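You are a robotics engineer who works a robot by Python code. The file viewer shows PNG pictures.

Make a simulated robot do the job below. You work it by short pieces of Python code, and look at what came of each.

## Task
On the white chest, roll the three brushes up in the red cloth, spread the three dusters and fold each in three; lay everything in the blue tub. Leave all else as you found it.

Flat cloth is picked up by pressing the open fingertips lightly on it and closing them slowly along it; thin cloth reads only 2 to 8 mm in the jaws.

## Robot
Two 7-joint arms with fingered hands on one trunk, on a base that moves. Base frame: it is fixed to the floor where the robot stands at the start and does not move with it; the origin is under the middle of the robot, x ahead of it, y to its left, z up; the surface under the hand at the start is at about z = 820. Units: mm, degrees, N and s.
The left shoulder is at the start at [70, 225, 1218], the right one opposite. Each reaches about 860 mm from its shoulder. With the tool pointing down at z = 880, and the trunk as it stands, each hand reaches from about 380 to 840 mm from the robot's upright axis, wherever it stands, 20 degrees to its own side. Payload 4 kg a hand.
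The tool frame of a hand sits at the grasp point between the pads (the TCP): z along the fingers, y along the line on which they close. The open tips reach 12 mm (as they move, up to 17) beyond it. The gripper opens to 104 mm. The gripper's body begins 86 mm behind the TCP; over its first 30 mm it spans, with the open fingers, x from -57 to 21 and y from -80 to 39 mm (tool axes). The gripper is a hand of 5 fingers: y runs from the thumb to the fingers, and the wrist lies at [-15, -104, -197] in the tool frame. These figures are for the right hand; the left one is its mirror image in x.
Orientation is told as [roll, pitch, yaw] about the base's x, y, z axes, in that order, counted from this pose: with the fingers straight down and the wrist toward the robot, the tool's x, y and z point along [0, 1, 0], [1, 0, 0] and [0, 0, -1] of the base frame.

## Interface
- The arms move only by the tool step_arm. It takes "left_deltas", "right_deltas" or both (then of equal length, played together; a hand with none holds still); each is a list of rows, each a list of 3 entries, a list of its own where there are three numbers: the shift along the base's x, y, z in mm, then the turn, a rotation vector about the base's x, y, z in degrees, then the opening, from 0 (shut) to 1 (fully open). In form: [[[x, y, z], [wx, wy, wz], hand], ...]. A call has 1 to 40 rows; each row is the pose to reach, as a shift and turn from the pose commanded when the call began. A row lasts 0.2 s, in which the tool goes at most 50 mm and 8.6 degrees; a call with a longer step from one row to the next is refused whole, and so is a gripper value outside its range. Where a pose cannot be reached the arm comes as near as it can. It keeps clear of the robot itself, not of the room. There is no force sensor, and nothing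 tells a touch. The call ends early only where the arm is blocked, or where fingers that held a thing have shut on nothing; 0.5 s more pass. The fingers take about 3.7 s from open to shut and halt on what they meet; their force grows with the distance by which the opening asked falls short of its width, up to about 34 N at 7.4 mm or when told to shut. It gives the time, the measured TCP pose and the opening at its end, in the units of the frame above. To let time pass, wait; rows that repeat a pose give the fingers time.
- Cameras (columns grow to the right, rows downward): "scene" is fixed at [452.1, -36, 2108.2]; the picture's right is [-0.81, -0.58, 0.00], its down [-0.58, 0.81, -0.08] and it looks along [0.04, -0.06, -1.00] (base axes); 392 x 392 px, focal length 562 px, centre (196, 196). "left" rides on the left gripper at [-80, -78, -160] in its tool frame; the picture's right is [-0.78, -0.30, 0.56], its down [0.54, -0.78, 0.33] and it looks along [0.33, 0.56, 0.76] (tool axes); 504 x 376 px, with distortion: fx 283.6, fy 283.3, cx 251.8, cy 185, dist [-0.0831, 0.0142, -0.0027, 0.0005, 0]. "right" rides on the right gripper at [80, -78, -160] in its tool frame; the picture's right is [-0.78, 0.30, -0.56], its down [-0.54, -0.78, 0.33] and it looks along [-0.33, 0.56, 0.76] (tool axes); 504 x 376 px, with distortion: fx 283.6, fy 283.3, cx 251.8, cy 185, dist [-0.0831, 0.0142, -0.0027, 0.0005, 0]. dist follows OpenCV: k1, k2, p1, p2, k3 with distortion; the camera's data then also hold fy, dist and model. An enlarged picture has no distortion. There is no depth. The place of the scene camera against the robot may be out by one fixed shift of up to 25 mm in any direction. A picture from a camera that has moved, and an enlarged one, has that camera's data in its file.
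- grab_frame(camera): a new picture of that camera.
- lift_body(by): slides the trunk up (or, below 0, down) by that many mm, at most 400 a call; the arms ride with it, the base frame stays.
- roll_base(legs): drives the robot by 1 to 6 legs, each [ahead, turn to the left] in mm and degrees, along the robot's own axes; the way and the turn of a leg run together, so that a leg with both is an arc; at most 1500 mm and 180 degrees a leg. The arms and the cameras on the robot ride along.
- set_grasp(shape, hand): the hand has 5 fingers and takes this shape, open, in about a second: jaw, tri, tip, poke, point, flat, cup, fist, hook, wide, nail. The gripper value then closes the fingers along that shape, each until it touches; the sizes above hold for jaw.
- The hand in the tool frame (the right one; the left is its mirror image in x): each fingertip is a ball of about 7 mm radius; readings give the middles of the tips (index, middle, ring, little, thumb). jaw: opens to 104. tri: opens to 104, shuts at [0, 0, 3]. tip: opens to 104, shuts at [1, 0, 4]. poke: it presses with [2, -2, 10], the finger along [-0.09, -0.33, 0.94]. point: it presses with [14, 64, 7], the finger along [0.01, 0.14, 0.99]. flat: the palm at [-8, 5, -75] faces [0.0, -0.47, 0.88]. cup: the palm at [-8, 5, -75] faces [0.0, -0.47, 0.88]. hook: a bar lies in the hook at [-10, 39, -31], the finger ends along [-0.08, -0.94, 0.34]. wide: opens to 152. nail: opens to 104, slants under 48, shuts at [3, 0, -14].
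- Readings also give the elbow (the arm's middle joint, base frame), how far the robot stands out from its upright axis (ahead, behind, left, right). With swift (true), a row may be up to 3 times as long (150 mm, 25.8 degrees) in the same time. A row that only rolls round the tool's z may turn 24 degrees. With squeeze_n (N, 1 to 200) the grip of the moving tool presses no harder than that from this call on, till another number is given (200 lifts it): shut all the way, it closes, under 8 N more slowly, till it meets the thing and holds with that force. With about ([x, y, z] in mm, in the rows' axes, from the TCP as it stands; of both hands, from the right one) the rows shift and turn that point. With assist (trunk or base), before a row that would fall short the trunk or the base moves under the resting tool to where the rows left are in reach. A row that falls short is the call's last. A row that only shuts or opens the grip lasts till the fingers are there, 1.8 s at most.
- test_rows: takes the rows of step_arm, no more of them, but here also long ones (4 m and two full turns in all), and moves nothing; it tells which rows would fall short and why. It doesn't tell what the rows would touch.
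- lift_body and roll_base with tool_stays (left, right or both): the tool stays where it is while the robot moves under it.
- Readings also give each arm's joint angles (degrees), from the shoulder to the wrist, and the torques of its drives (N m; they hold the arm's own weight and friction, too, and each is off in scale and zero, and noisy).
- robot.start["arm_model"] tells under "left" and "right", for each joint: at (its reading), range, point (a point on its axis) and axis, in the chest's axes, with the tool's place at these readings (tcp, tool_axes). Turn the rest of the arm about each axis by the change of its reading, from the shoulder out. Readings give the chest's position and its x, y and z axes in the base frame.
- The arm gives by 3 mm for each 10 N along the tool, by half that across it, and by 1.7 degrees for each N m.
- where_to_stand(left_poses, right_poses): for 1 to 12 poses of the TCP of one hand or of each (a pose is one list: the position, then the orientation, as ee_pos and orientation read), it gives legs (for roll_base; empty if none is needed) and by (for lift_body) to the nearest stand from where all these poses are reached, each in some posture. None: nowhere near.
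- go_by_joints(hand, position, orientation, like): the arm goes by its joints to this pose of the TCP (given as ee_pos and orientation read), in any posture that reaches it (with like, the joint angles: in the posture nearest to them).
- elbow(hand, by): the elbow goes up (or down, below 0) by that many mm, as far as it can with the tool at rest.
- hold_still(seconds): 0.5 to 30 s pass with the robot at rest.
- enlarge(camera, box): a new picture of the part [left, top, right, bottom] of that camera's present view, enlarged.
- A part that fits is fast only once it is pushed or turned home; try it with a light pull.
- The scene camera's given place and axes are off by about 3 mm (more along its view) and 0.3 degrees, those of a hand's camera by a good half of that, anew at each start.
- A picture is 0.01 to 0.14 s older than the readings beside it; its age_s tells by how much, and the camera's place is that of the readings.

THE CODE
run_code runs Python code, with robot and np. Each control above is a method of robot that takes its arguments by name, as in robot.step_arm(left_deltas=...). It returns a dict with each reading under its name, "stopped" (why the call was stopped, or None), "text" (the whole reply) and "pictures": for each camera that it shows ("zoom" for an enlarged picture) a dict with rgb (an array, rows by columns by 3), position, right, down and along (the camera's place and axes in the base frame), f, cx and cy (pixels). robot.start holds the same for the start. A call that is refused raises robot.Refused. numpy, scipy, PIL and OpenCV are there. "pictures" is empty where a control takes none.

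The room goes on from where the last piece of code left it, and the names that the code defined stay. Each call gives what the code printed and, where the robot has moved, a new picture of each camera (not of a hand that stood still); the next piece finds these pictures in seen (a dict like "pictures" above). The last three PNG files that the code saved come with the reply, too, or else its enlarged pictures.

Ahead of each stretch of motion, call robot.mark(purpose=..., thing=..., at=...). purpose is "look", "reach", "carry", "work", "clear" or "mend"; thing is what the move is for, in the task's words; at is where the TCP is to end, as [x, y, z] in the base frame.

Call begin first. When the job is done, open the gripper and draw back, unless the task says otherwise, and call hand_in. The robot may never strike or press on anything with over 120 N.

Request:
begin()

```text
The code runs in /workdir/runs/start0.
clock: 0.0
left_ee_pos: [506.0, 115.0, 997.8]
left_orientation: [0.0, 0.0, 0.1]
left_finger_gap: 103.7
left_shape: jaw
left_fingertips: [[-6.0, 57.9, 3.2], [10.8, 59.0, 4.4], [28.3, 60.1, 0.2], [43.1, 57.2, -18.8], [-0.4, -58.8, 2.1]]
left_joint angles: [62.9, 37.9, -63.6, 122.0, 39.9, -97.0, 68.8]
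left_joint torques: [14.78, 0.85, 6.35, 1.59, -0.75, 0.34, 0.01]
left_elbow: [316.0, 414.0, 1102.0]
right_ee_pos: [510.3, -325.6, 1053.9]
right_orientation: [0.0, 0.0, 0.0]
right_finger_gap: 103.7
right_shape: jaw
right_fingertips: [[5.6, 58.5, 3.1], [-11.0, 59.4, 4.3], [-27.5, 59.6, 0.3], [-43.2, 56.7, -18.2], [-0.2, -58.8, 2.1]]
right_joint angles: [49.1, 68.1, -35.1, 119.7, -119.6, 82.9, -139.4]
right_joint torques: [11.95, 5.22, 8.91, 0.64, -0.17, -0.72, -0.08]
right_elbow: [182.0, -527.0, 1143.0]
trunk travel left (down, up): [-713.0, 227.0]
robot x, y, heading: [0.5, 2.9, 0.4]
stands out: [590.0, 270.0, 490.0, 600.0]
chest position: [0.2, -0.1, 1218.0]
chest axes: [[1.0, 0.0, -0.0002], [0.0, 1.0, 0.0001], [0.0002, -0.0001, 1.0]]
at 0 s; pictures: scene, right, left
```

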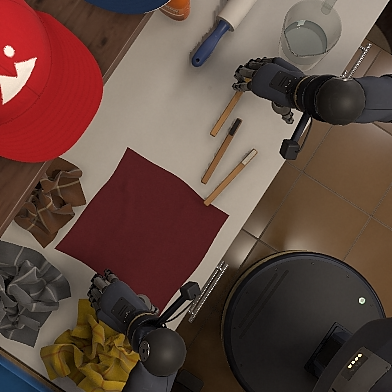

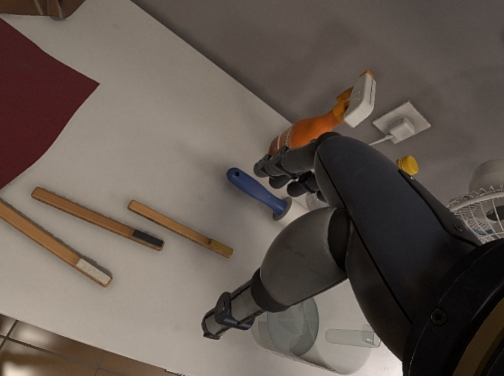

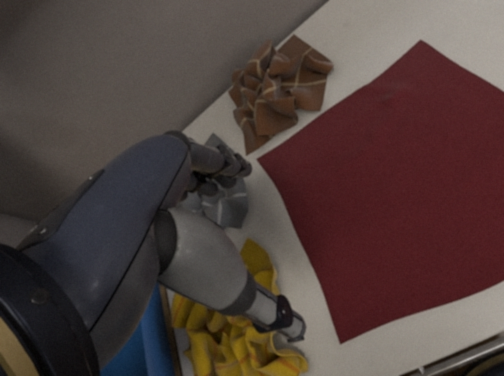

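```python
import numpy as np, cv2, json
from PIL import Image
s=robot.start
print(s.keys())
for k,v in s['pictures'].items():
    print(k,{a:(b if a!='rgb' else b.shape) for a,b in v.items()})
print(json.dumps(s['arm_model'],default=str)[:3000])
z=robot.enlarge(camera='scene',box=[0,0,392,392])
print(z.keys(), z['pictures'].keys())
print({a:(b if a!='rgb' else b.shape) for a,b in z['pictures']['zoom'].items()})
```

```text
dict_keys(['stopped', 'text', 'clock', 'left_ee_pos', 'left_orientation', 'left_finger_gap', 'left_shape', 'left_fingertips', 'left_joint angles', 'left_joint torques', 'left_elbow', 'right_ee_pos', 'right_orientation', 'right_finger_gap', 'right_shape', 'right_fingertips', 'right_joint angles', 'right_joint torques', 'right_elbow', 'trunk travel left (down, up)', 'robot x, y, heading', 'stands out', 'chest position', 'chest axes', 'pictures', 'arm_model'])
scene {'position': array([ 452.1,  -36. , 2108.2]), 'right': array([-0.8148, -0.5797,  0.    ]), 'down': array([-0.578 ,  0.8124, -0.0775]), 'along': array([ 0.0449, -0.0631, -0.997 ]), 'f': 562.2, 'cx': 196.0, 'cy': 196.0, 'age_s': 0.03, 'rgb': (392, 392, 3)}
right {'position': array([ 433.1, -245.4, 1216. ]), 'right': array([ 0.2961, -0.7761,  0.5567]), 'down': array([-0.7772, -0.5346, -0.332 ]), 'along': array([ 0.5553, -0.3344, -0.7614]), 'f': 283.6, 'cx': 251.8, 'cy': 185.0, 'fy': 283.3, 'dist': array([-0.0831,  0.0142, -0.0027,  0.0005,  0.    ]), 'model': 'radial', 'age_s': 0.026, 'rgb': (376, 504, 3)}
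left {'position': array([ 428.9,   35.4, 1158. ]), 'right': array([-0.2964, -0.7762, -0.5565]), 'down': array([-0.7774,  0.5344, -0.3316]), 'along': array([ 0.5548,  0.3344, -0.7618]), 'f': 283.6, 'cx': 251.8, 'cy': 185.0, 'fy': 283.3, 'dist': array([-0.0831,  0.0142, -0.0027,  0.0005,  0.    ]), 'model': 'radial', 'age_s': 0.043, 'rgb': (376, 504, 3)}
{"left": {"at": [62.89, 37.92, -63.56, 122.04, 39.93, -97.02, 68.76], "range": [[-66.0, 170.0], [-23.0, 147.0], [-147.0, 147.0], [2.0, 144.0], [-164.0, 164.0], [-115.0, 115.0], [-172.0, 172.0]], "point": [[69.8, 155.1, 0.1], [69.8, 225.1, 0.1], [139.3, 285.9, -35.5], [315.4, 413.8, -115.6], [355.9, 325.0, -89.0], [401.2, 130.0, -22.8], [434.3, 130.1, -66.7]], "axis": [[0.0, -1.0, 0.0001], [0.4555, 0.0001, 0.8902], [-0.7022, -0.6146, 0.3594], [-0.1643, -0.3513, -0.9217], [-0.2147, 0.9248, -0.3142], [-0.7439, -0.3632, -0.5609], [-0.6018, -0.0006, 0.7986]], "slides": [false, false, false, false, false, false, false], "tcp": [505.7, 115.1, -220.0], "tool_axes": [[-0.0012, 1.0, -0.0002], [1.0, 0.0012, 0.0], [0.0, -0.0002, -1.0]]}, "right": {"at": [49.14, 68.09, -35.13, 119.68, -119.61, 82.88, -139.4], "range": [[-66.0, 170.0], [-23.0, 147.0], [-147.0, 147.0], [2.0, 144.0], [-164.0, 164.0], [-115.0, 115.0], [-172.0, 172.0]], "point": [[69.8, -154.9, 0.1], [69.8, -224.9, 0.1], [97.7, -316.8, -24.1], [181.7, -526.8, -75.0], [263.0, -476.7, -41.4], [405.4, -340.5, 33.4], [438.6, -340.5, -10.5]], "axis": [[0.0, -1.0, 0.0001], [-0.6541, -0.0001, -0.7564], [0.2823, -0.9278, -0.244], [-0.1975, -0.3051, 0.9316], [0.6758, 0.646, 0.3549], [-0.5198, 0.7591, -0.3919], [0.6023, 0.0003, -0.7983]], "slides": [false, false, false, false, false, false, false], "tcp": [510.0, -325.4, -163.8], "tool_axes": [[-0.0005, 1.0, 0.0], [1.0, 0.0005, 0.0006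], [0.0006, 0.0, -1.0]]}}
dict_keys(['stopped', 'text', '1.00 times; it has an f, cx and cy of its own', 'pictures']) dict_keys(['zoom'])
{'position': array([ 452.1,  -36. , 2108.2]), 'right': array([-0.8148, -0.5797,  0.    ]), 'down': array([-0.578 ,  0.8124, -0.0775]), 'along': array([ 0.0449, -0.0631, -0.997 ]), 'f': 562.2, 'cx': 196.0, 'cy': 196.0, 'age_s': 0.03, 'rgb': (392, 392, 3)}
at 0 s; pictures: 002_zoom.png
```

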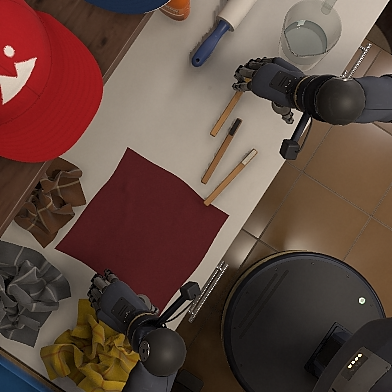

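```python
def proj(p,P):
    P=np.asarray(P,float); d=P-p['position']
    x=d@p['right']; y=d@p['down']; z=d@p['along']
    zz=np.where(z>1,z,np.nan)
    x=x/zz; y=y/zz
    if 'dist' in p and p.get('dist') is not None:
        k1,k2,p1,p2,k3=p['dist']; r2=x*x+y*y; 
        r2c=np.where(r2<2.5,r2,np.nan)
        k=1+k1*r2c+k2*r2*r2+k3*r2**3
        x,y=x*k+2*p1*x*y+p2*(r2+2*x*x), y*k+p1*(r2+2*y*y)+2*p2*x*y
    return np.stack([p['cx']+p['f']*x,p['cy']+p.get('fy',p['f'])*y],-1)
def ray(p,u,v):
    if 'dist' in p and p.get('dist') is not None:
        K=np.array([[p['f'],0,p['cx']],[0,p.get('fy',p['f']),p['cy']],[0,0,1]])
        x,y=cv2.undistortPoints(np.array([[[u,v]]],float),K,np.array(p['dist']))[0,0]
    else: x=(u-p['cx'])/p['f']; y=(v-p['cy'])/p['f']
    d=p['along']+x*p['right']+y*p['down']; return d/np.linalg.norm(d)
def onz(p,u,v,z):
    d=ray(p,u,v); return p['position']+d*(z-p['position'][2])/d[2]
def tri(*obs):
    A=np.zeros((3,3)); b=np.zeros(3)
    for p,u,v in obs:
        d=ray(p,u,v); M=np.eye(3)-np.outer(d,d); A+=M; b+=M@p['position']
    X=np.linalg.solve(A,b)
    return X,[round(float(np.linalg.norm(np.cross(X-p['position'],ray(p,u,v)))),1) for p,u,v in obs]
def ortho(ps,z=820,xr=(300,900),yr=(-650,650),s=1.0,grid=True,name=None,gain=1.0,step=50):
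    # picture: up = +x, left = +y
    if isinstance(ps,dict): ps=[ps]
    H=int((xr[1]-xr[0])*s); W=int((yr[1]-yr[0])*s)
    X=xr[1]-(np.arange(H)+.5)/s; Y=yr[1]-(np.arange(W)+.5)/s
    G=np.stack(list(np.meshgrid(X,Y,indexing='ij'))+[np.full((H,W),z)],-1)
    out=np.zeros((H,W,3),np.uint8)
    for p in ps:
        uv=np.nan_to_num(proj(p,G),nan=-100).astype(np.float32)-0.5
        h,w=p['rgb'].shape[:2]
        m=(uv[...,0]>=0)&(uv[...,0]<=w-1)&(uv[...,1]>=0)&(uv[...,1]<=h-1)
        im=cv2.remap(np.ascontiguousarray(p['rgb']).astype(np.uint8),uv[...,0],uv[...,1],cv2.INTER_CUBIC)
        out[m]=im[m]
    out=np.clip(out*float(gain),0,255).astype(np.uint8)
    if grid:
        o=out.copy()
        for x in range(int(np.ceil(xr[0]/step)*step),int(xr[1])+1,step):
            r=int((xr[1]-x)*s); cv2.line(o,(0,r),(W,r),(0,255,255),1)
        for y in range(int(np.ceil(yr[0]/step)*step),int(yr[1])+1,step):
            c=int((yr[1]-y)*s); cv2.line(o,(c,0),(c,H),(0,255,255),1)
        out=cv2.addWeighted(o,0.25,out,0.75,0)
        for x in range(int(np.ceil(xr[0]/step)*step),int(xr[1])+1,step):
            r=int((xr[1]-x)*s); cv2.putText(out,str(x),(2,r-2),0,0.38,(0,255,0),1)
        for y in range(int(np.ceil(yr[0]/step)*step),int(yr[1])+1,step):
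            c=int((yr[1]-y)*s); cv2.putText(out,str(y),(c+1,H-4),0,0.38,(0,255,0),1)
    if name: Image.fromarray(out).save(name)
    return out
def zoom(cam,box): return robot.enlarge(camera=cam,box=[int(b) for b in box])['pictures']['zoom']
def mosaic(n=3,box=(0,0,392,392)):
    ps=[]; l,t,r,b=box; w=(r-l)/n; h=(b-t)/n
    for i in range(n):
        for j in range(n):
            ps.append(zoom('scene',[max(0,l+i*w-2),max(0,t+j*h-2),min(392,l+(i+1)*w+2),min(392,t+(j+1)*h+2)]))
    return ps
M0=mosaic(4)
print({a:(b if a!='rgb' else b.shape) for a,b in M0[5].items()})
S0=robot.start['pictures']
ortho(M0,xr=(150,950),yr=(-750,550),name='top.png',gain=1.3)
ortho(S0['left'],xr=(300,1000),yr=(-300,900),name='l.png',gain=1.3)
ortho(S0['right'],xr=(300,1000),yr=(-900,300),name='r.png',gain=1.3);
```

```text
{'position': array([ 452.1,  -36. , 2108.2]), 'right': array([-0.8148, -0.5797,  0.    ]), 'down': array([-0.578 ,  0.8124, -0.0775]), 'along': array([ 0.0449, -0.0631, -0.997 ]), 'f': 2160.8, 'cx': 384.3, 'cy': 384.3, 'age_s': 0.03, 'rgb': (392, 392, 3)}
at 0 s; pictures: top.png, l.png, r.png
```

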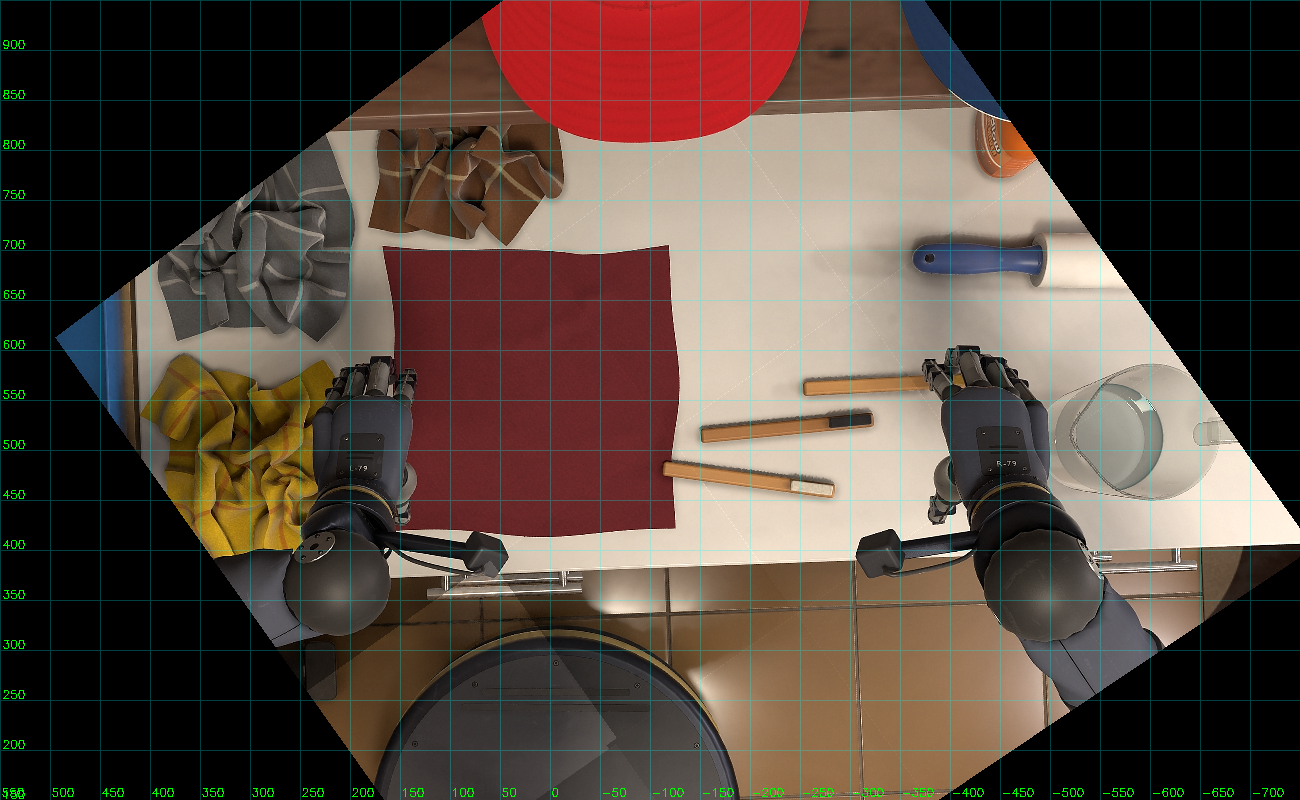

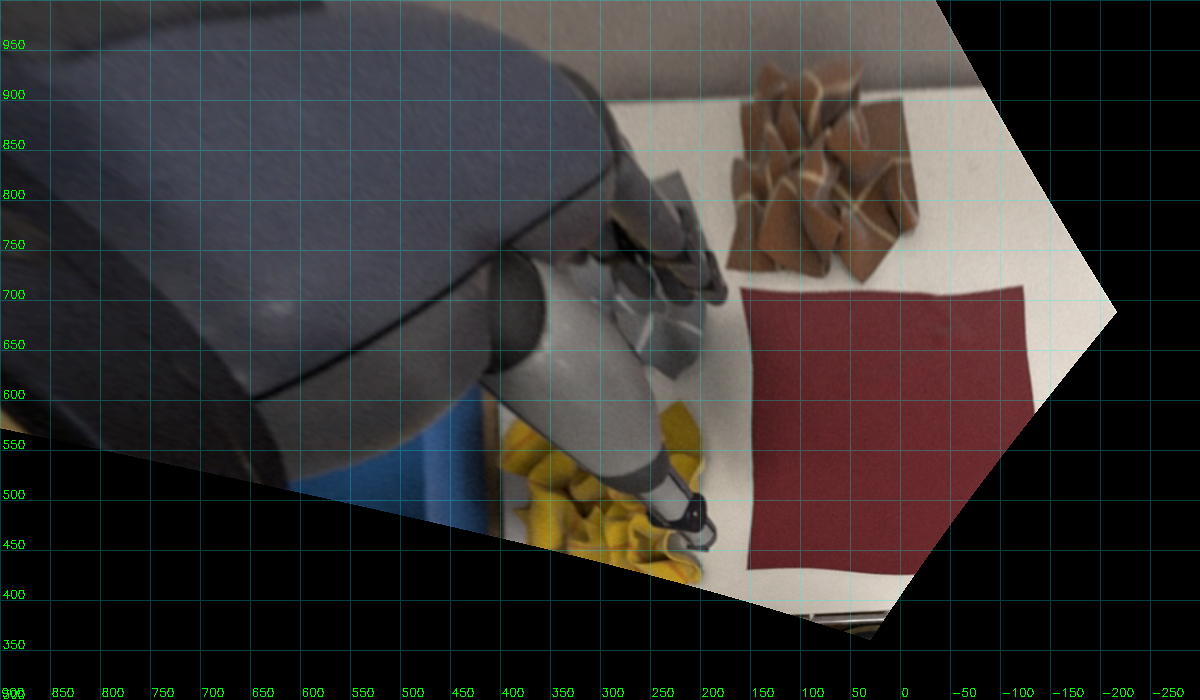

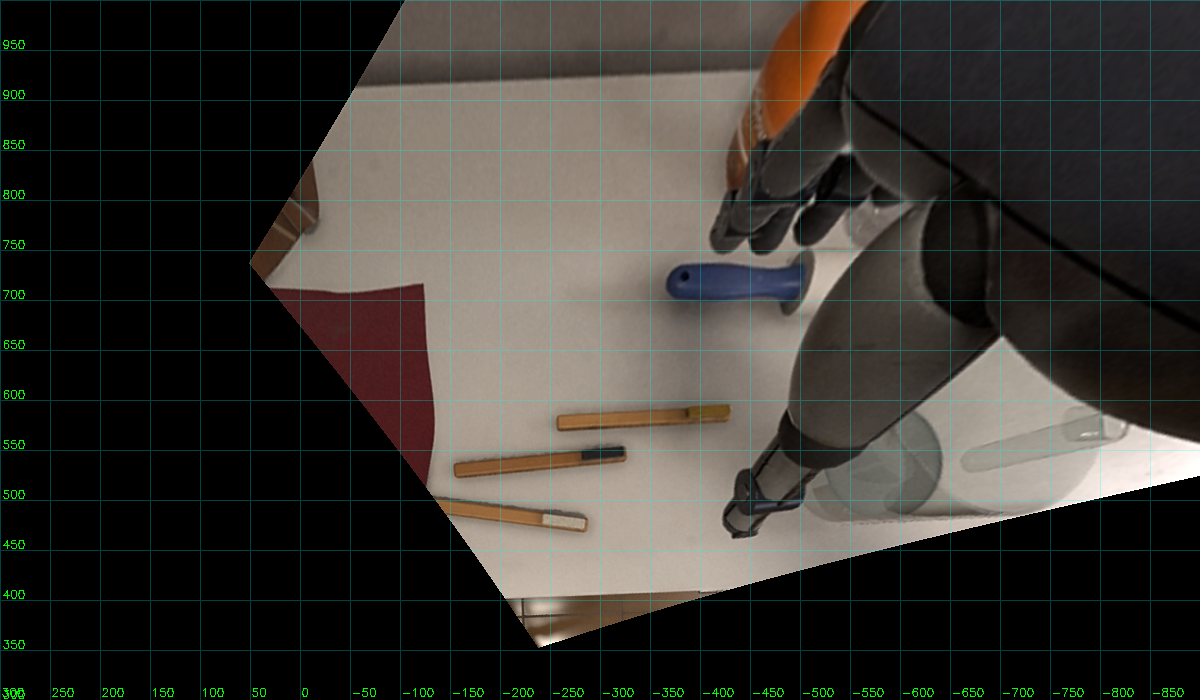

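```python
a=zoom('scene',[180,70,280,220]); b=zoom('right',[0,150,260,310]); c=zoom('scene',[0,230,160,392])
def sv(n,p,k=2,g=1.3):
    im=np.clip(p['rgb']*g,0,255).astype(np.uint8); Image.fromarray(cv2.resize(im,None,fx=k,fy=k,interpolation=cv2.INTER_CUBIC)).save(n)
sv('a.png',a);sv('b.png',b);sv('c.png',c)
```

```text
at 0 s; pictures: a.png, b.png, c.png
```

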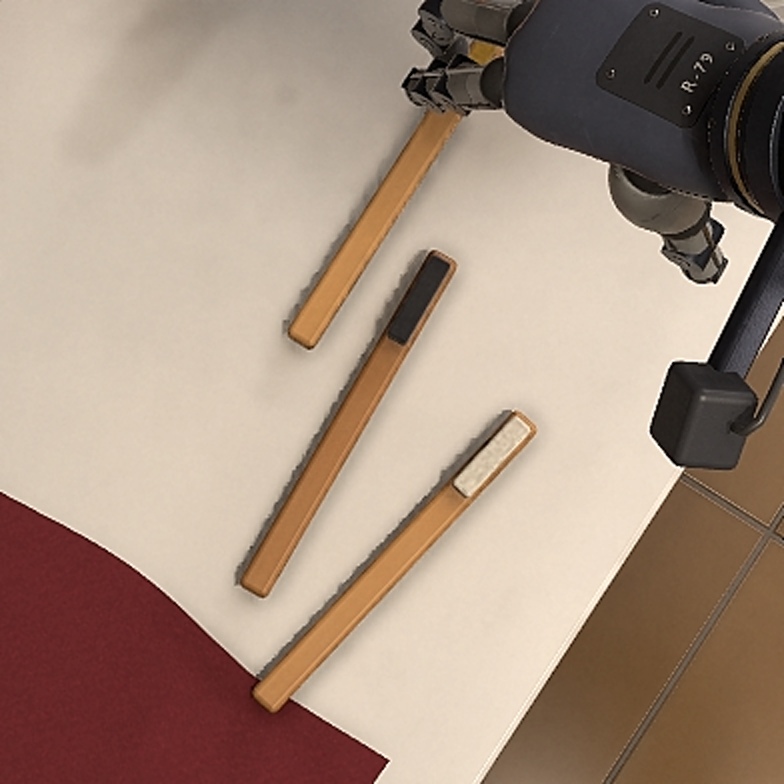

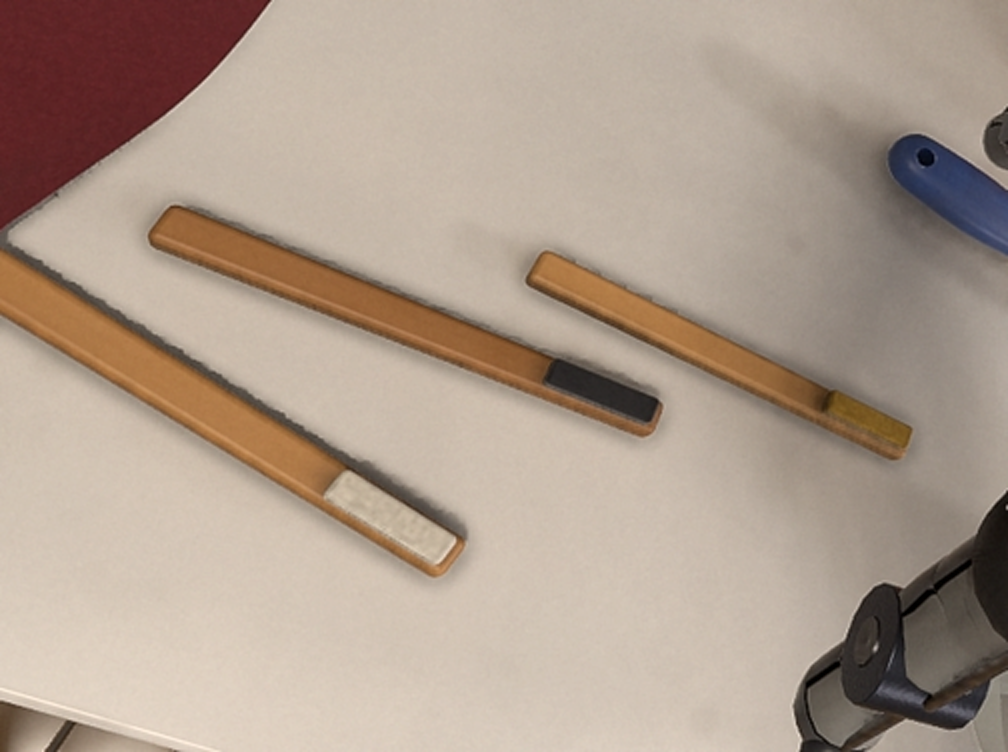

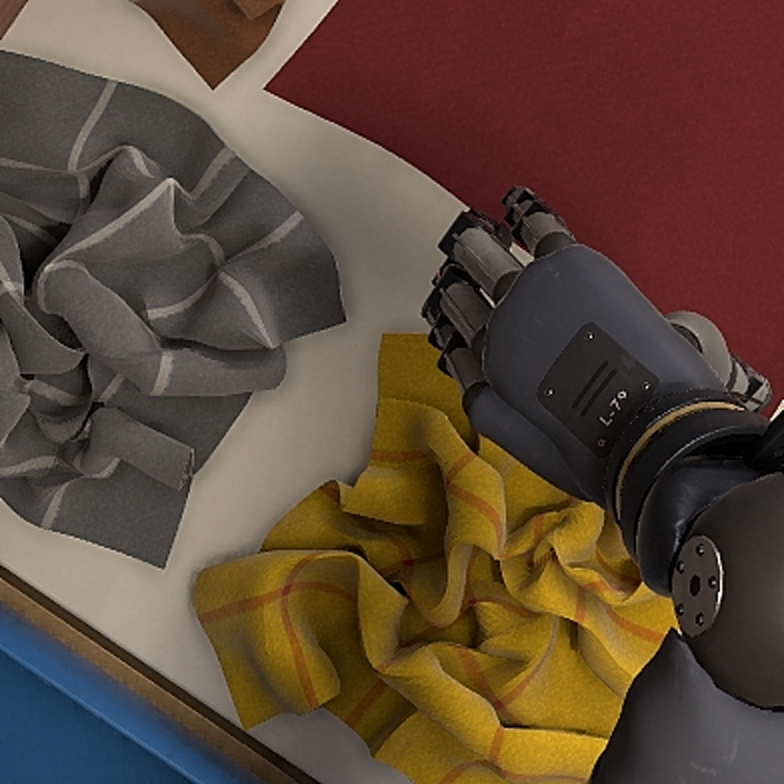

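```python
a=zoom('left',[200,20,360,170]); b=zoom('left',[80,220,330,376]); c=zoom('right',[240,40,504,376])
sv('a.png',a,g=1.6);sv('b.png',b,g=1.6);sv('c.png',c)
```

```text
at 0 s; pictures: a.png, b.png, c.png
```

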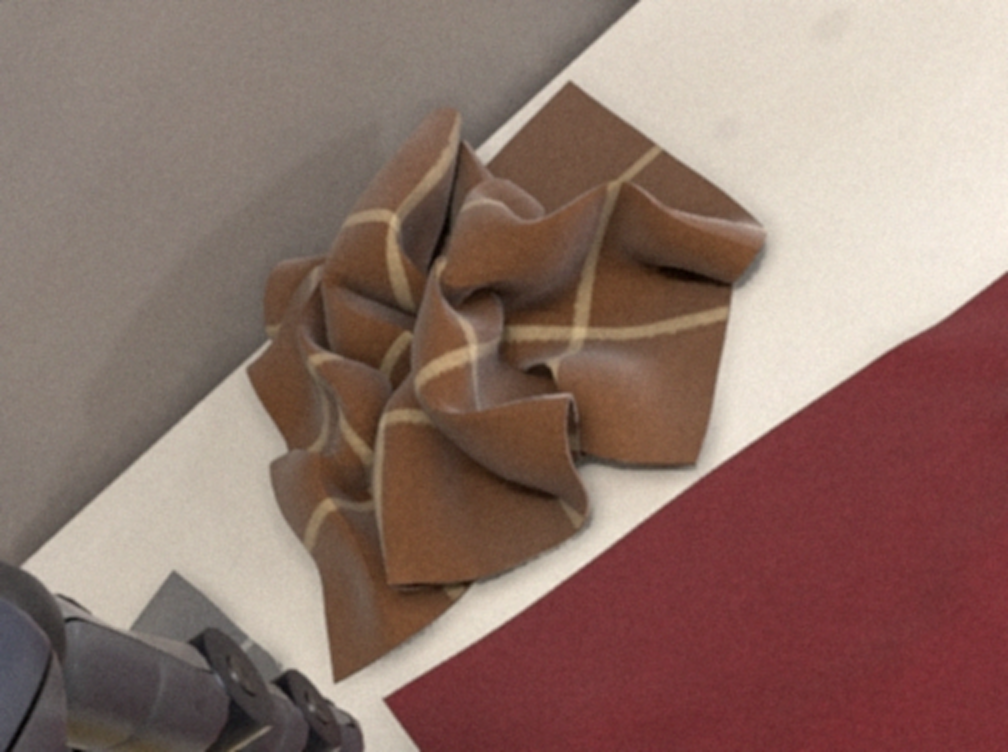

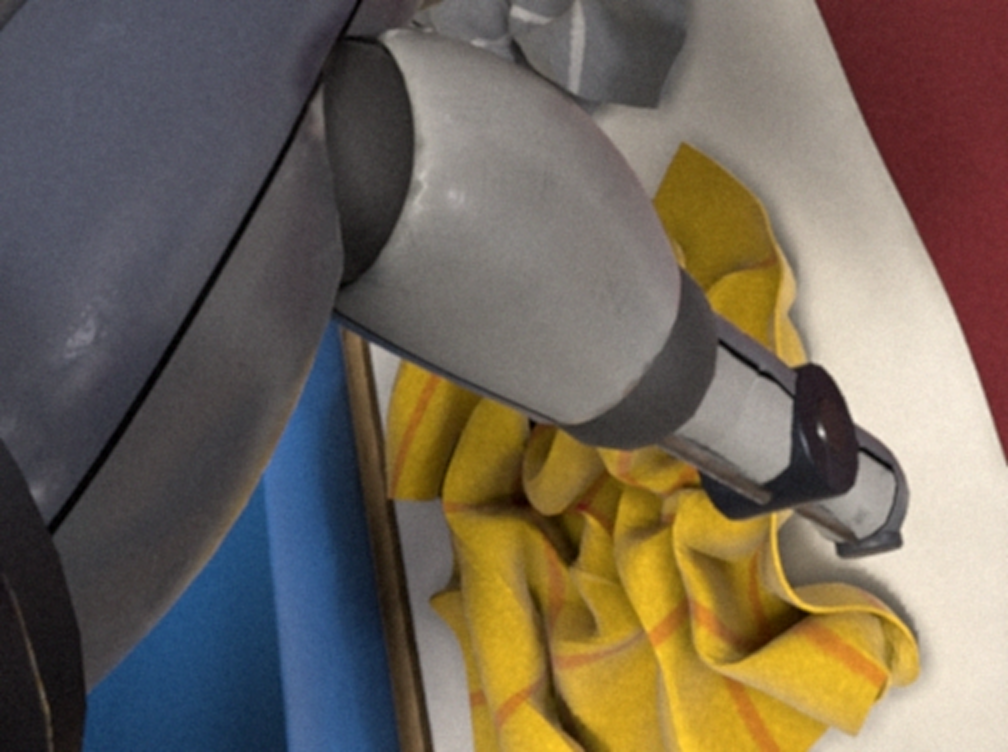

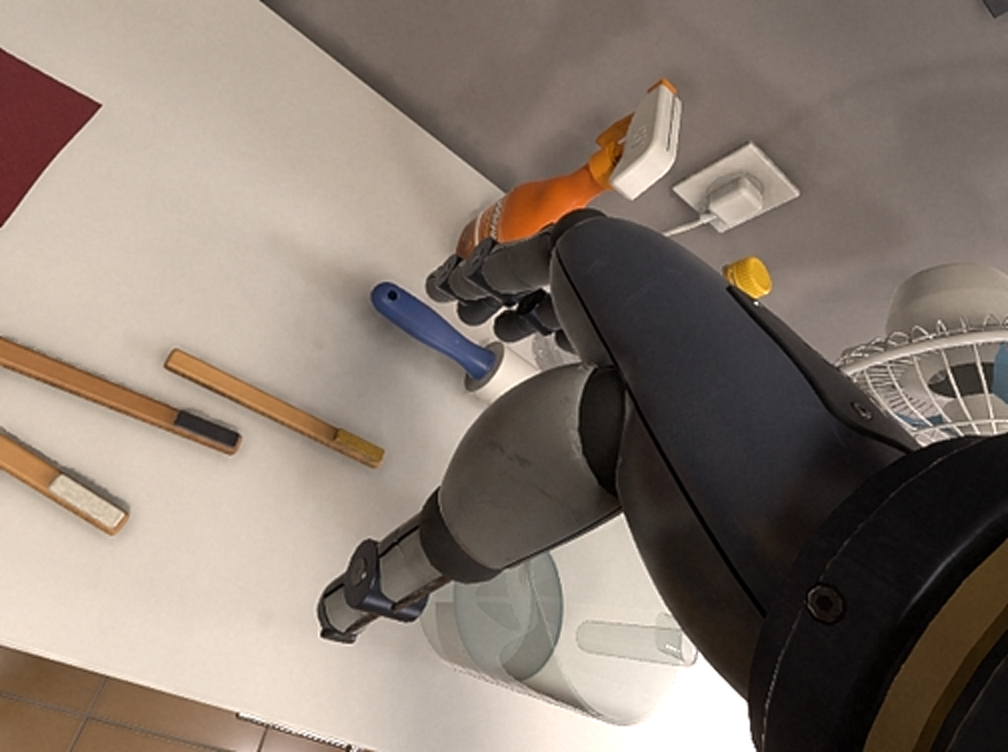

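```python
def zoom_at(cam,P,half=20,base=None):
    p=base or (seen if 'seen' in globals() and seen and cam in seen else S0)[cam]
    u,v=proj(p,P); h,w=p['rgb'].shape[:2]
    hx=half*w/h
    l=int(np.clip(u-hx,0,w-2*hx)); t=int(np.clip(v-half,0,h-2*half))
    return zoom(cam,[l,t,l+2*hx,t+2*half])
def patch(p,c,z=820,r=20,s=8,step=10):
    return ortho(p,z=z,xr=(c[0]-r,c[0]+r),yr=(c[1]-r,c[1]+r),s=s,gain=1.3,step=step)
rows=[]
for c,cams in [((712,-122),['scene','left','right']),((710,162),['scene','left',None]),((725,175),['scene','left',None])]:
    r=[]
    for cam in cams:
        r.append(patch(zoom_at(cam,[c[0],c[1],820],32,S0[cam]),c) if cam else np.zeros((320,320,3),np.uint8))
    rows.append(np.hstack(r))
Image.fromarray(np.vstack(rows[:2])).save('a.png')
zs=zoom('scene',[190,80,280,215]); zr=zoom('right',[0,160,250,300])
A=ortho(zs,xr=(440,610),yr=(-440,-100),s=3.5,gain=1.2,step=20,name='b.png')
B=ortho(zr,xr=(440,610),yr=(-440,-100),s=3.5,gain=1.2,step=20,name='c.png')
```

```text
at 0 s; pictures: a.png, b.png, c.png
```

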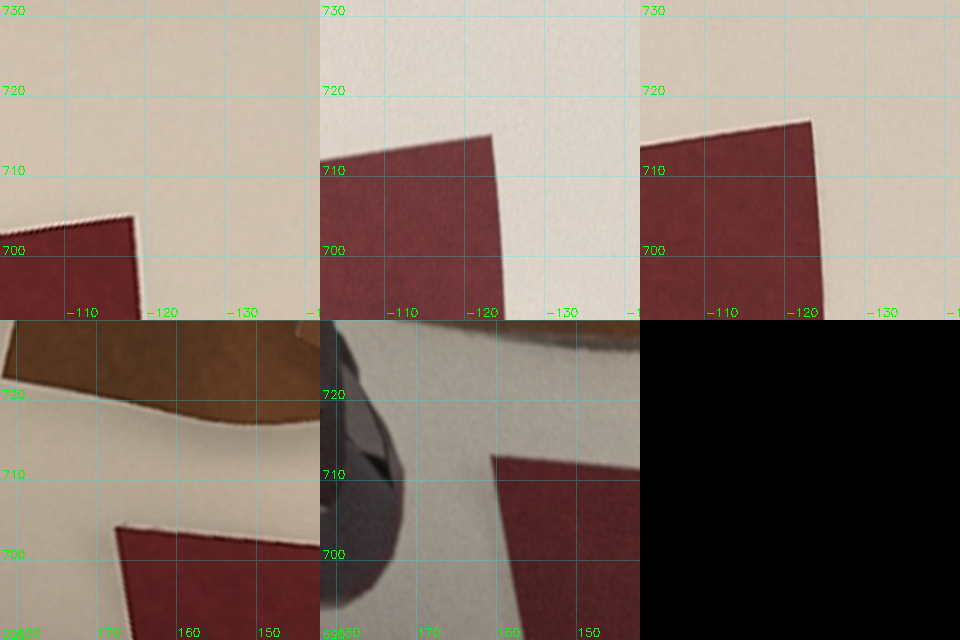

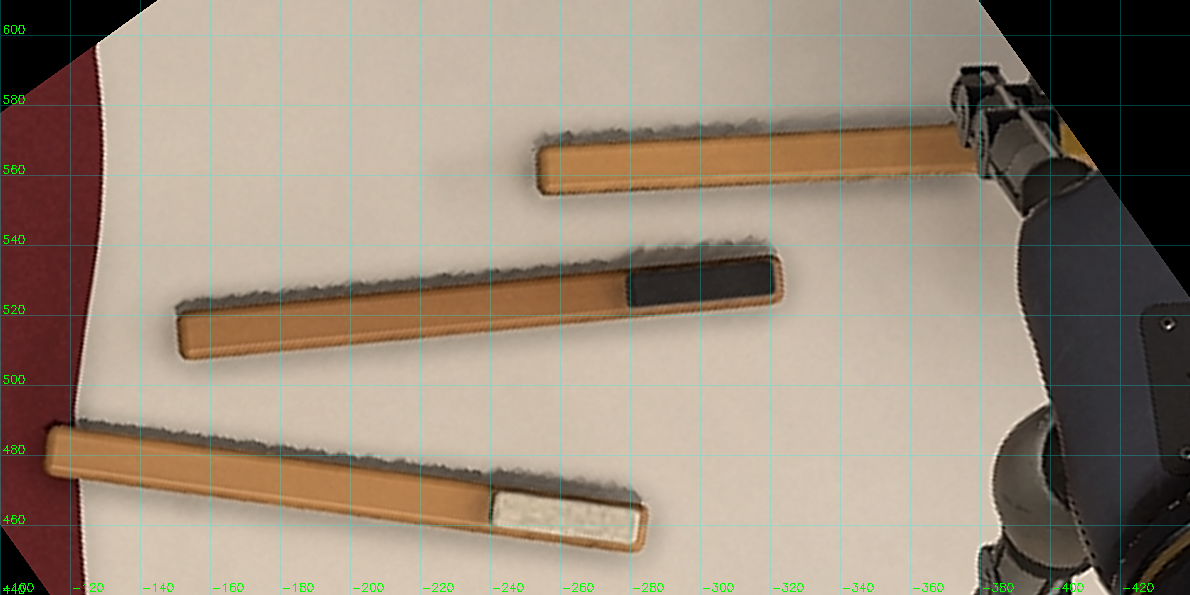

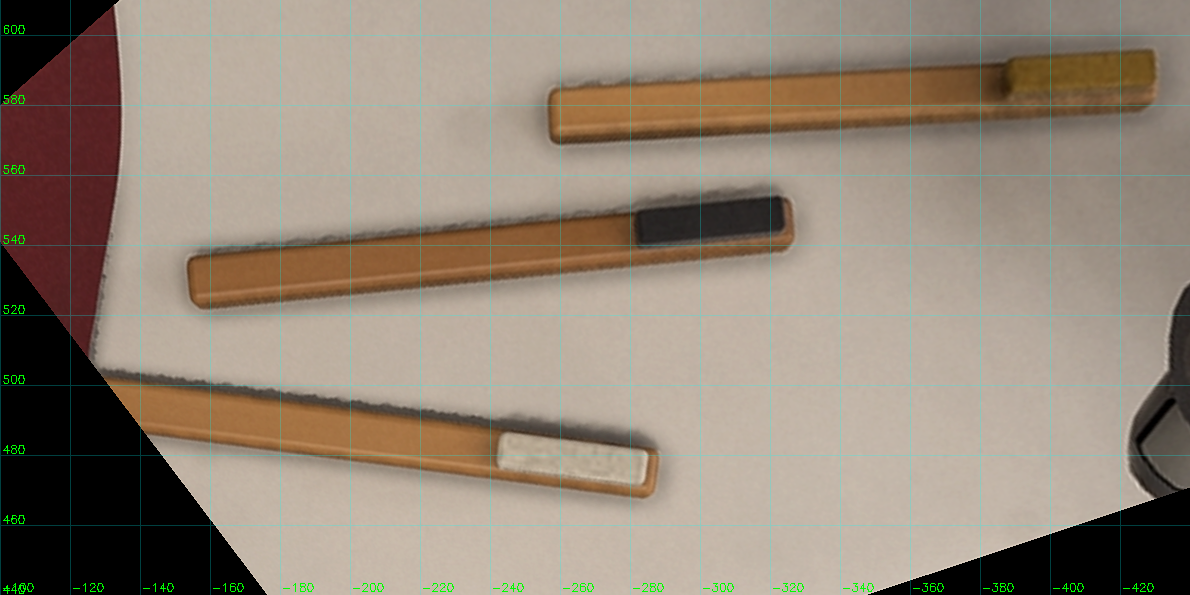

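```python
from scipy.spatial.transform import Rotation as Rot, Slerp
from scipy.interpolate import PchipInterpolator
SH=np.array([14,-5.3,-11.])
def fixs(p):
    q=dict(p); q['position']=np.array([452.1,-36,2108.2])+SH; return q
_zoom0=zoom
def zoom(cam,box):
    p=robot.enlarge(camera=cam,box=[int(b) for b in box])['pictures']['zoom']
    return fixs(p) if cam=='scene' else p
def grab(cam):
    p=robot.grab_frame(camera=cam)['pictures'][cam]
    return fixs(p) if cam=='scene' else p
SC=fixs(S0['scene'])
def top(xr=(380,800),yr=(-350,420),s=1.6,z=820,name='top.png',gain=1.35,n=3,step=50):
    C=np.array([[x,y,z] for x in xr for y in yr]); uv=proj(SC,C)
    l,t=np.clip(uv.min(0)-2,0,392); r,b=np.clip(uv.max(0)+2,0,392)
    ps=mosaic(n,(l,t,r,b)); ortho(ps,z=z,xr=xr,yr=yr,s=s,name=name,gain=gain,step=step); return ps
R0=np.array([[0,1,0],[1,0,0],[0,0,-1.]]).T
def RR(o): return o if isinstance(o,Rot) else Rot.from_euler('xyz',o,degrees=True)
cmd={h:dict(p=np.array(robot.start[h+'_ee_pos'],float),r=RR(robot.start[h+'_orientation']),g=1.0) for h in('left','right')}
last=robot.start; TIPS=[]
def report(r,hands=('left','right')):
    global last; last=r
    if r.get('stopped'): print('STOPPED',r['stopped']); print(r['text'][:900])
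    for h in hands:
        print(h,'pos',r[h+'_ee_pos'],'err',np.round(np.array(r[h+'_ee_pos'])-cmd[h]['p'],1),'ori',r[h+'_orientation'],'gap',r[h+'_finger_gap'],'elbow',r[h+'_elbow'])
        print('   tips',r[h+'_fingertips'],'q',r[h+'_joint angles'])
        TIPS.append((h,r[h+'_shape'],r[h+'_finger_gap'],r[h+'_fingertips']))
def plan(W,v=40,w=7.0,n=None,ease=True):
    # W: {hand:[(pos,ori,gap_mm),...]}, None keeps the last value; equal counts
    K={}
    for h,L in W.items():
        P=[cmd[h]['p']];Q=[cmd[h]['r']];G=[cmd[h]['g']]
        for p,o,g in L:
            P.append(P[-1] if p is None else np.array(p,float)); Q.append(Q[-1] if o is None else RR(o)); G.append(G[-1] if g is None else g/104.)
        K[h]=(np.array(P),Q,np.array(G))
    m=len(P)-1; vs=np.broadcast_to(v,m)
    T=[0]
    for i in range(m):
        d=0.3
        for h,(P,Q,G) in K.items():
            d=max(d,np.linalg.norm(P[i+1]-P[i])/vs[i],np.degrees((Q[i+1]*Q[i].inv()).magnitude())/w,abs(G[i+1]-G[i])*104/6.0)
        T.append(T[-1]+d)
    T=np.array(T); N=n or int(np.ceil(T[-1]+(1 if ease else 0)))
    while True:
        u=np.arange(1,N+1)/N
        if ease and N>2:
            sp=np.ones(N); sp[0]=sp[-1]=0.5; u=np.cumsum(sp)/sp.sum()
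        t=np.clip(u*T[-1],0,T[-1]); out={}; ok=True
        for h,(P,Q,G) in K.items():
            p=PchipInterpolator(T,P)(t) if m>1 else np.array([np.interp(t,T,P[:,k]) for k in range(3)]).T
            q=Slerp(T,Rot.concatenate(Q))(t); g=np.interp(t,T,G)
            out[h]=(p,q,g)
            pp=np.vstack([P[:1],p]); qq=Rot.concatenate([Q[0],q])
            if np.linalg.norm(np.diff(pp,axis=0),axis=1).max()>49 or np.degrees((qq[1:]*qq[:-1].inv()).magnitude()).max()>8.4: ok=False
        if ok: return out
        N+=1
def rows_of(out,a=0,b=None):
    kw={}
    for h,(p,q,g) in out.items():
        kw[h+'_deltas']=[[list(map(float,p[i]-cmd[h]['p'])),list(map(float,(q[i]*cmd[h]['r'].inv()).as_rotvec(degrees=True))),float(np.clip(g[i],0,1))] for i in range(a,min(b or len(p),len(p)))]
    return kw
def play(out,quiet=False,**kw):
    N=len(next(iter(out.values()))[0])
    for a in range(0,N,40):
        b=min(N,a+40); r=robot.step_arm(**rows_of(out,a,b),**kw)
        for h,(p,q,g) in out.items(): cmd[h]=dict(p=p[b-1].copy(),r=q[b-1],g=float(g[b-1]))
        if r.get('stopped'): report(r,list(out)); raise RuntimeError('stopped')
    global last; last=r
    if not quiet: report(r,list(out))
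    return r
def go(left=None,right=None,v=40,w=7.0,n=None,ease=True,quiet=False,**kw):
    W={h:L for h,L in(('left',left),('right',right)) if L}
    return play(plan(W,v,w,n,ease),quiet,**kw)
def test(left=None,right=None):
    W={h:L for h,L in(('left',left),('right',right)) if L}
    out={h:(np.array([p for p,o,g in L],float),[RR(o) for p,o,g in L],[1]*len(L)) for h,L in W.items()}
    r=robot.test_rows(**rows_of(out)); print(r['text'][:1200]); return r
def sync(hands=('left','right'),r=None):
    r=r or last
    for h in hands: cmd[h]['p']=np.array(r[h+'_ee_pos'],float); cmd[h]['r']=RR(r[h+'_orientation'])
def mark(p,t,at): robot.mark(purpose=p,thing=t,at=[float(a) for a in at])
O=[0,0,0]
test(right=[([583,-343,835],[0,0,3],1),([497,13,835],O,1),([440,-102,835],O,1),([700,-102,835],O,1),([520,-102,950],O,1),([375,-102,840],O,1)])
test(left=[([480,380,1050],[0,0,20],1),([440,128,835],O,1),([700,128,835],O,1),([520,128,950],O,1),([375,128,840],O,1)])
a=ortho(zoom('scene',[0,330,70,392]),xr=(500,700),yr=(370,520),s=3,gain=1.8,step=20)
b=ortho(zoom('left',[90,260,210,376]),xr=(500,700),yr=(370,520),s=3,gain=1.8,step=20)
Image.fromarray(np.hstack([a,b])).save('a.png')
```

```text
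every row is in reach
right fingertips at the last pose, as now bent (base frame): [[433.0, -96.0, 837.0], [434.0, -113.0, 836.0], [434.0, -130.0, 840.0], [432.0, -145.0, 859.0], [316.0, -102.0, 838.0]]
every row is in reach
left fingertips at the last pose, as now bent (base frame): [[433.0, 122.0, 837.0], [434.0, 139.0, 836.0], [435.0, 156.0, 840.0], [432.0, 171.0, 859.0], [316.0, 128.0, 838.0]]
at 0 s; pictures: scene, a.png
```

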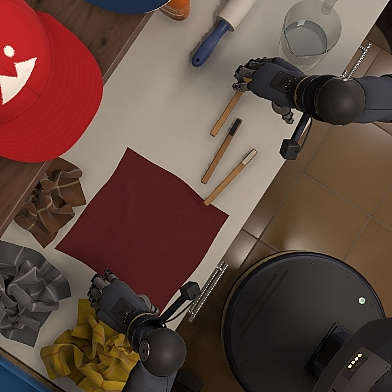

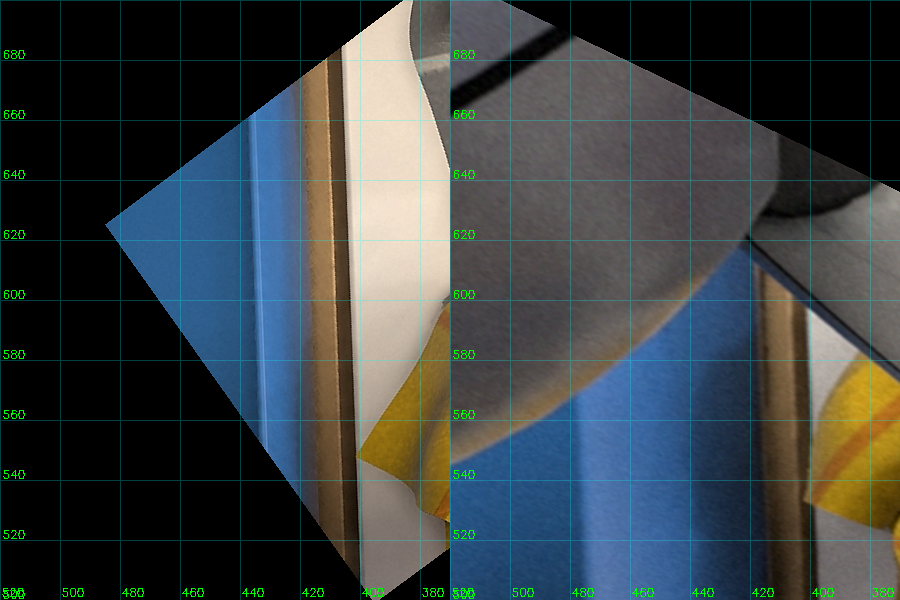

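```python
mark('reach','brush',[583,-345,880])
r=robot.set_grasp(shape='tri',hand='right'); report(r,['right'])
go(left=[([490,370,1060],[0,0,15],None)],right=[([583,-345,875],[0,0,3.3],28)])
```

```text
right pos [510.3, -325.6, 1054.0] err [0.  0.  0.1] ori [0.0, 0.0, 0.0] gap 102.2 elbow [182.0, -527.0, 1143.0]
   tips [[7.3, 58.2, 2.8], [-8.4, 59.2, 3.8], [-24.2, -7.8, -49.9], [-35.9, -9.2, -55.2], [-0.2, -58.8, 2.1]] q [49.1, 68.1, -35.1, 119.7, -119.6, 82.9, -139.4]
STOPPED stopped in row 12 (left hand): the arm was blocked; the commanded pose is now the measured one
clock: 3.7
left_ee_pos: [492.6, 292.9, 1034.7]
left_orientation: [0.3, 1.0, 10.3]
left_finger_gap: 103.7
left_shape: jaw
left_fingertips: [[-6.0, 57.9, 3.2], [10.8, 59.0, 4.4], [28.3, 60.1, 0.2], [43.1, 57.2, -18.8], [-0.4, -58.8, 2.1]]
left_joint angles: [58.7, 67.2, -50.9, 126.2, 53.9, -88.0, 61.0]
left_joint torques: [14.16, 8.8, 9.13, -0.17, -0.59, 0.48, 0.04]
left_elbow: [199.0, 523.0, 1156.0]
right_ee_pos: [563.1, -341.8, 922.3]
right_orientation: [-0.2, -0.1, 2.1]
right_finger_gap: 39.8
right_shape: tri
right_fingertips: [[7.9, 25.5, 4.5], [-9.1, 25.9, 4.2], [-25.1, -7.0, -55.4], [-36.4, -8.5, -62.4], [0.6, -28.1, 2.8]]
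right_joint angles: [39.1, 61.6, -42.6, 104.9, -131.2, 63.9, -145.9]
right_joint torques: [13.04, 5.61, 9.21, 1.87, -0.16, -0.77, -0.07]
right_elbow: [187.0, -509.0, 1098.0]
left joints allow a turn about the tool's z of: [220.0, -110.0]
right joints allow a turn a
left pos [492.6, 292.9, 1034.7] err [  2.6 -77.1 -25.3] ori [0.3, 1.0, 10.3] gap 103.7 elbow [199.0, 523.0, 1156.0]
   tips [[-6.0, 57.9, 3.2], [10.8, 59.0, 4.4], [28.3, 60.1, 0.2], [43.1, 57.2, -18.8], [-0.4, -58.8, 2.1]] q [58.7, 67.2, -50.9, 126.2, 53.9, -88.0, 61.0]
right pos [563.1, -341.8, 922.3] err [-19.9   3.2  47.3] ori [-0.2, -0.1, 2.1] gap 39.8 elbow [187.0, -509.0, 1098.0]
   tips [[7.9, 25.5, 4.5], [-9.1, 25.9, 4.2], [-25.1, -7.0, -55.4], [-36.4, -8.5, -62.4], [0.6, -28.1, 2.8]] q [39.1, 61.6, -42.6, 104.9, -131.2, 63.9, -145.9]
Traceback (most recent call last):
  File "code7", line 4, in <module>
    go(left=[([490,370,1060],[0,0,15],None)],right=[([583,-345,875],[0,0,3.3],28)])
    ~~^^^^^^^^^^^^^^^^^^^^^^^^^^^^^^^^^^^^^^^^^^^^^^^^^^^^^^^^^^^^^^^^^^^^^^^^^^^^^
  File "code6", line 75, in go
    return play(plan(W,v,w,n,ease),quiet,**kw)
  File "code6", line 69, in play
    if r.get('stopped'): report(r,list(out)); raise RuntimeError('stopped')
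                                              ^^^^^^^^^^^^^^^^^^^^^^^^^^^^^
RuntimeError: stopped
at 4 s; pictures: scene, right, left
```

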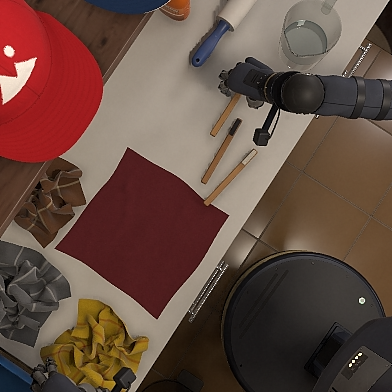

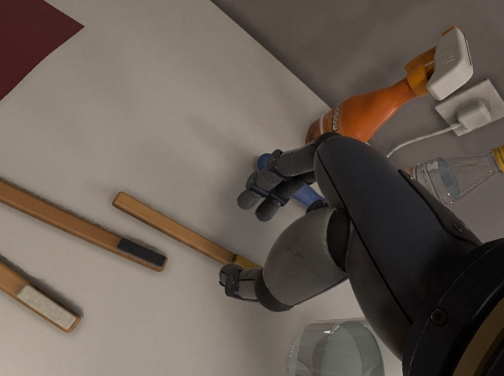

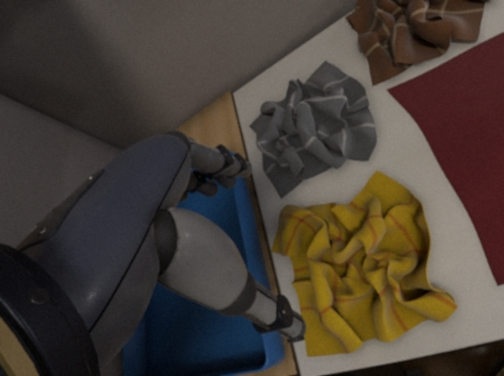

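```python
print(last['text'])
sync(); cmd['right']['g']=39.8/104
L1=grab('left'); Lz=zoom('left',[0,0,504,376])
sv('a.png',L1,k=2.4,g=2.2)
ortho(L1,xr=(300,1100),yr=(-100,1100),name='l.png',gain=1.8)
sv('c.png',zoom('scene',[0,290,260,392]),k=2.5,g=2.0)
```

```text
clock: 3.7
left_ee_pos: [492.6, 292.9, 1034.7]
left_orientation: [0.3, 1.0, 10.3]
left_finger_gap: 103.7
left_shape: jaw
left_fingertips: [[-6.0, 57.9, 3.2], [10.8, 59.0, 4.4], [28.3, 60.1, 0.2], [43.1, 57.2, -18.8], [-0.4, -58.8, 2.1]]
left_joint angles: [58.7, 67.2, -50.9, 126.2, 53.9, -88.0, 61.0]
left_joint torques: [14.16, 8.8, 9.13, -0.17, -0.59, 0.48, 0.04]
left_elbow: [199.0, 523.0, 1156.0]
right_ee_pos: [563.1, -341.8, 922.3]
right_orientation: [-0.2, -0.1, 2.1]
right_finger_gap: 39.8
right_shape: tri
right_fingertips: [[7.9, 25.5, 4.5], [-9.1, 25.9, 4.2], [-25.1, -7.0, -55.4], [-36.4, -8.5, -62.4], [0.6, -28.1, 2.8]]
right_joint angles: [39.1, 61.6, -42.6, 104.9, -131.2, 63.9, -145.9]
right_joint torques: [13.04, 5.61, 9.21, 1.87, -0.16, -0.77, -0.07]
right_elbow: [187.0, -509.0, 1098.0]
left joints allow a turn about the tool's z of: [220.0, -110.0]
right joints allow a turn about the tool's z of: [330.0, -20.0]
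trunk travel left (down, up): [-713.0, 227.0]
robot x, y, heading: [0.5, 2.9, 0.3]
stands out: [630.0, 270.0, 600.0, 590.0]
chest position: [1.4, -1.6, 1219.3]
chest axes: [[1.0, -0.0016, -0.0012], [0.0016, 1.0, 0.0014], [0.0012, -0.0014, 1.0]]
stopped in row 12 (left hand): the arm was blocked; the commanded pose is now the measured one
at 4 s; pictures: a.png, l.png, c.png
```

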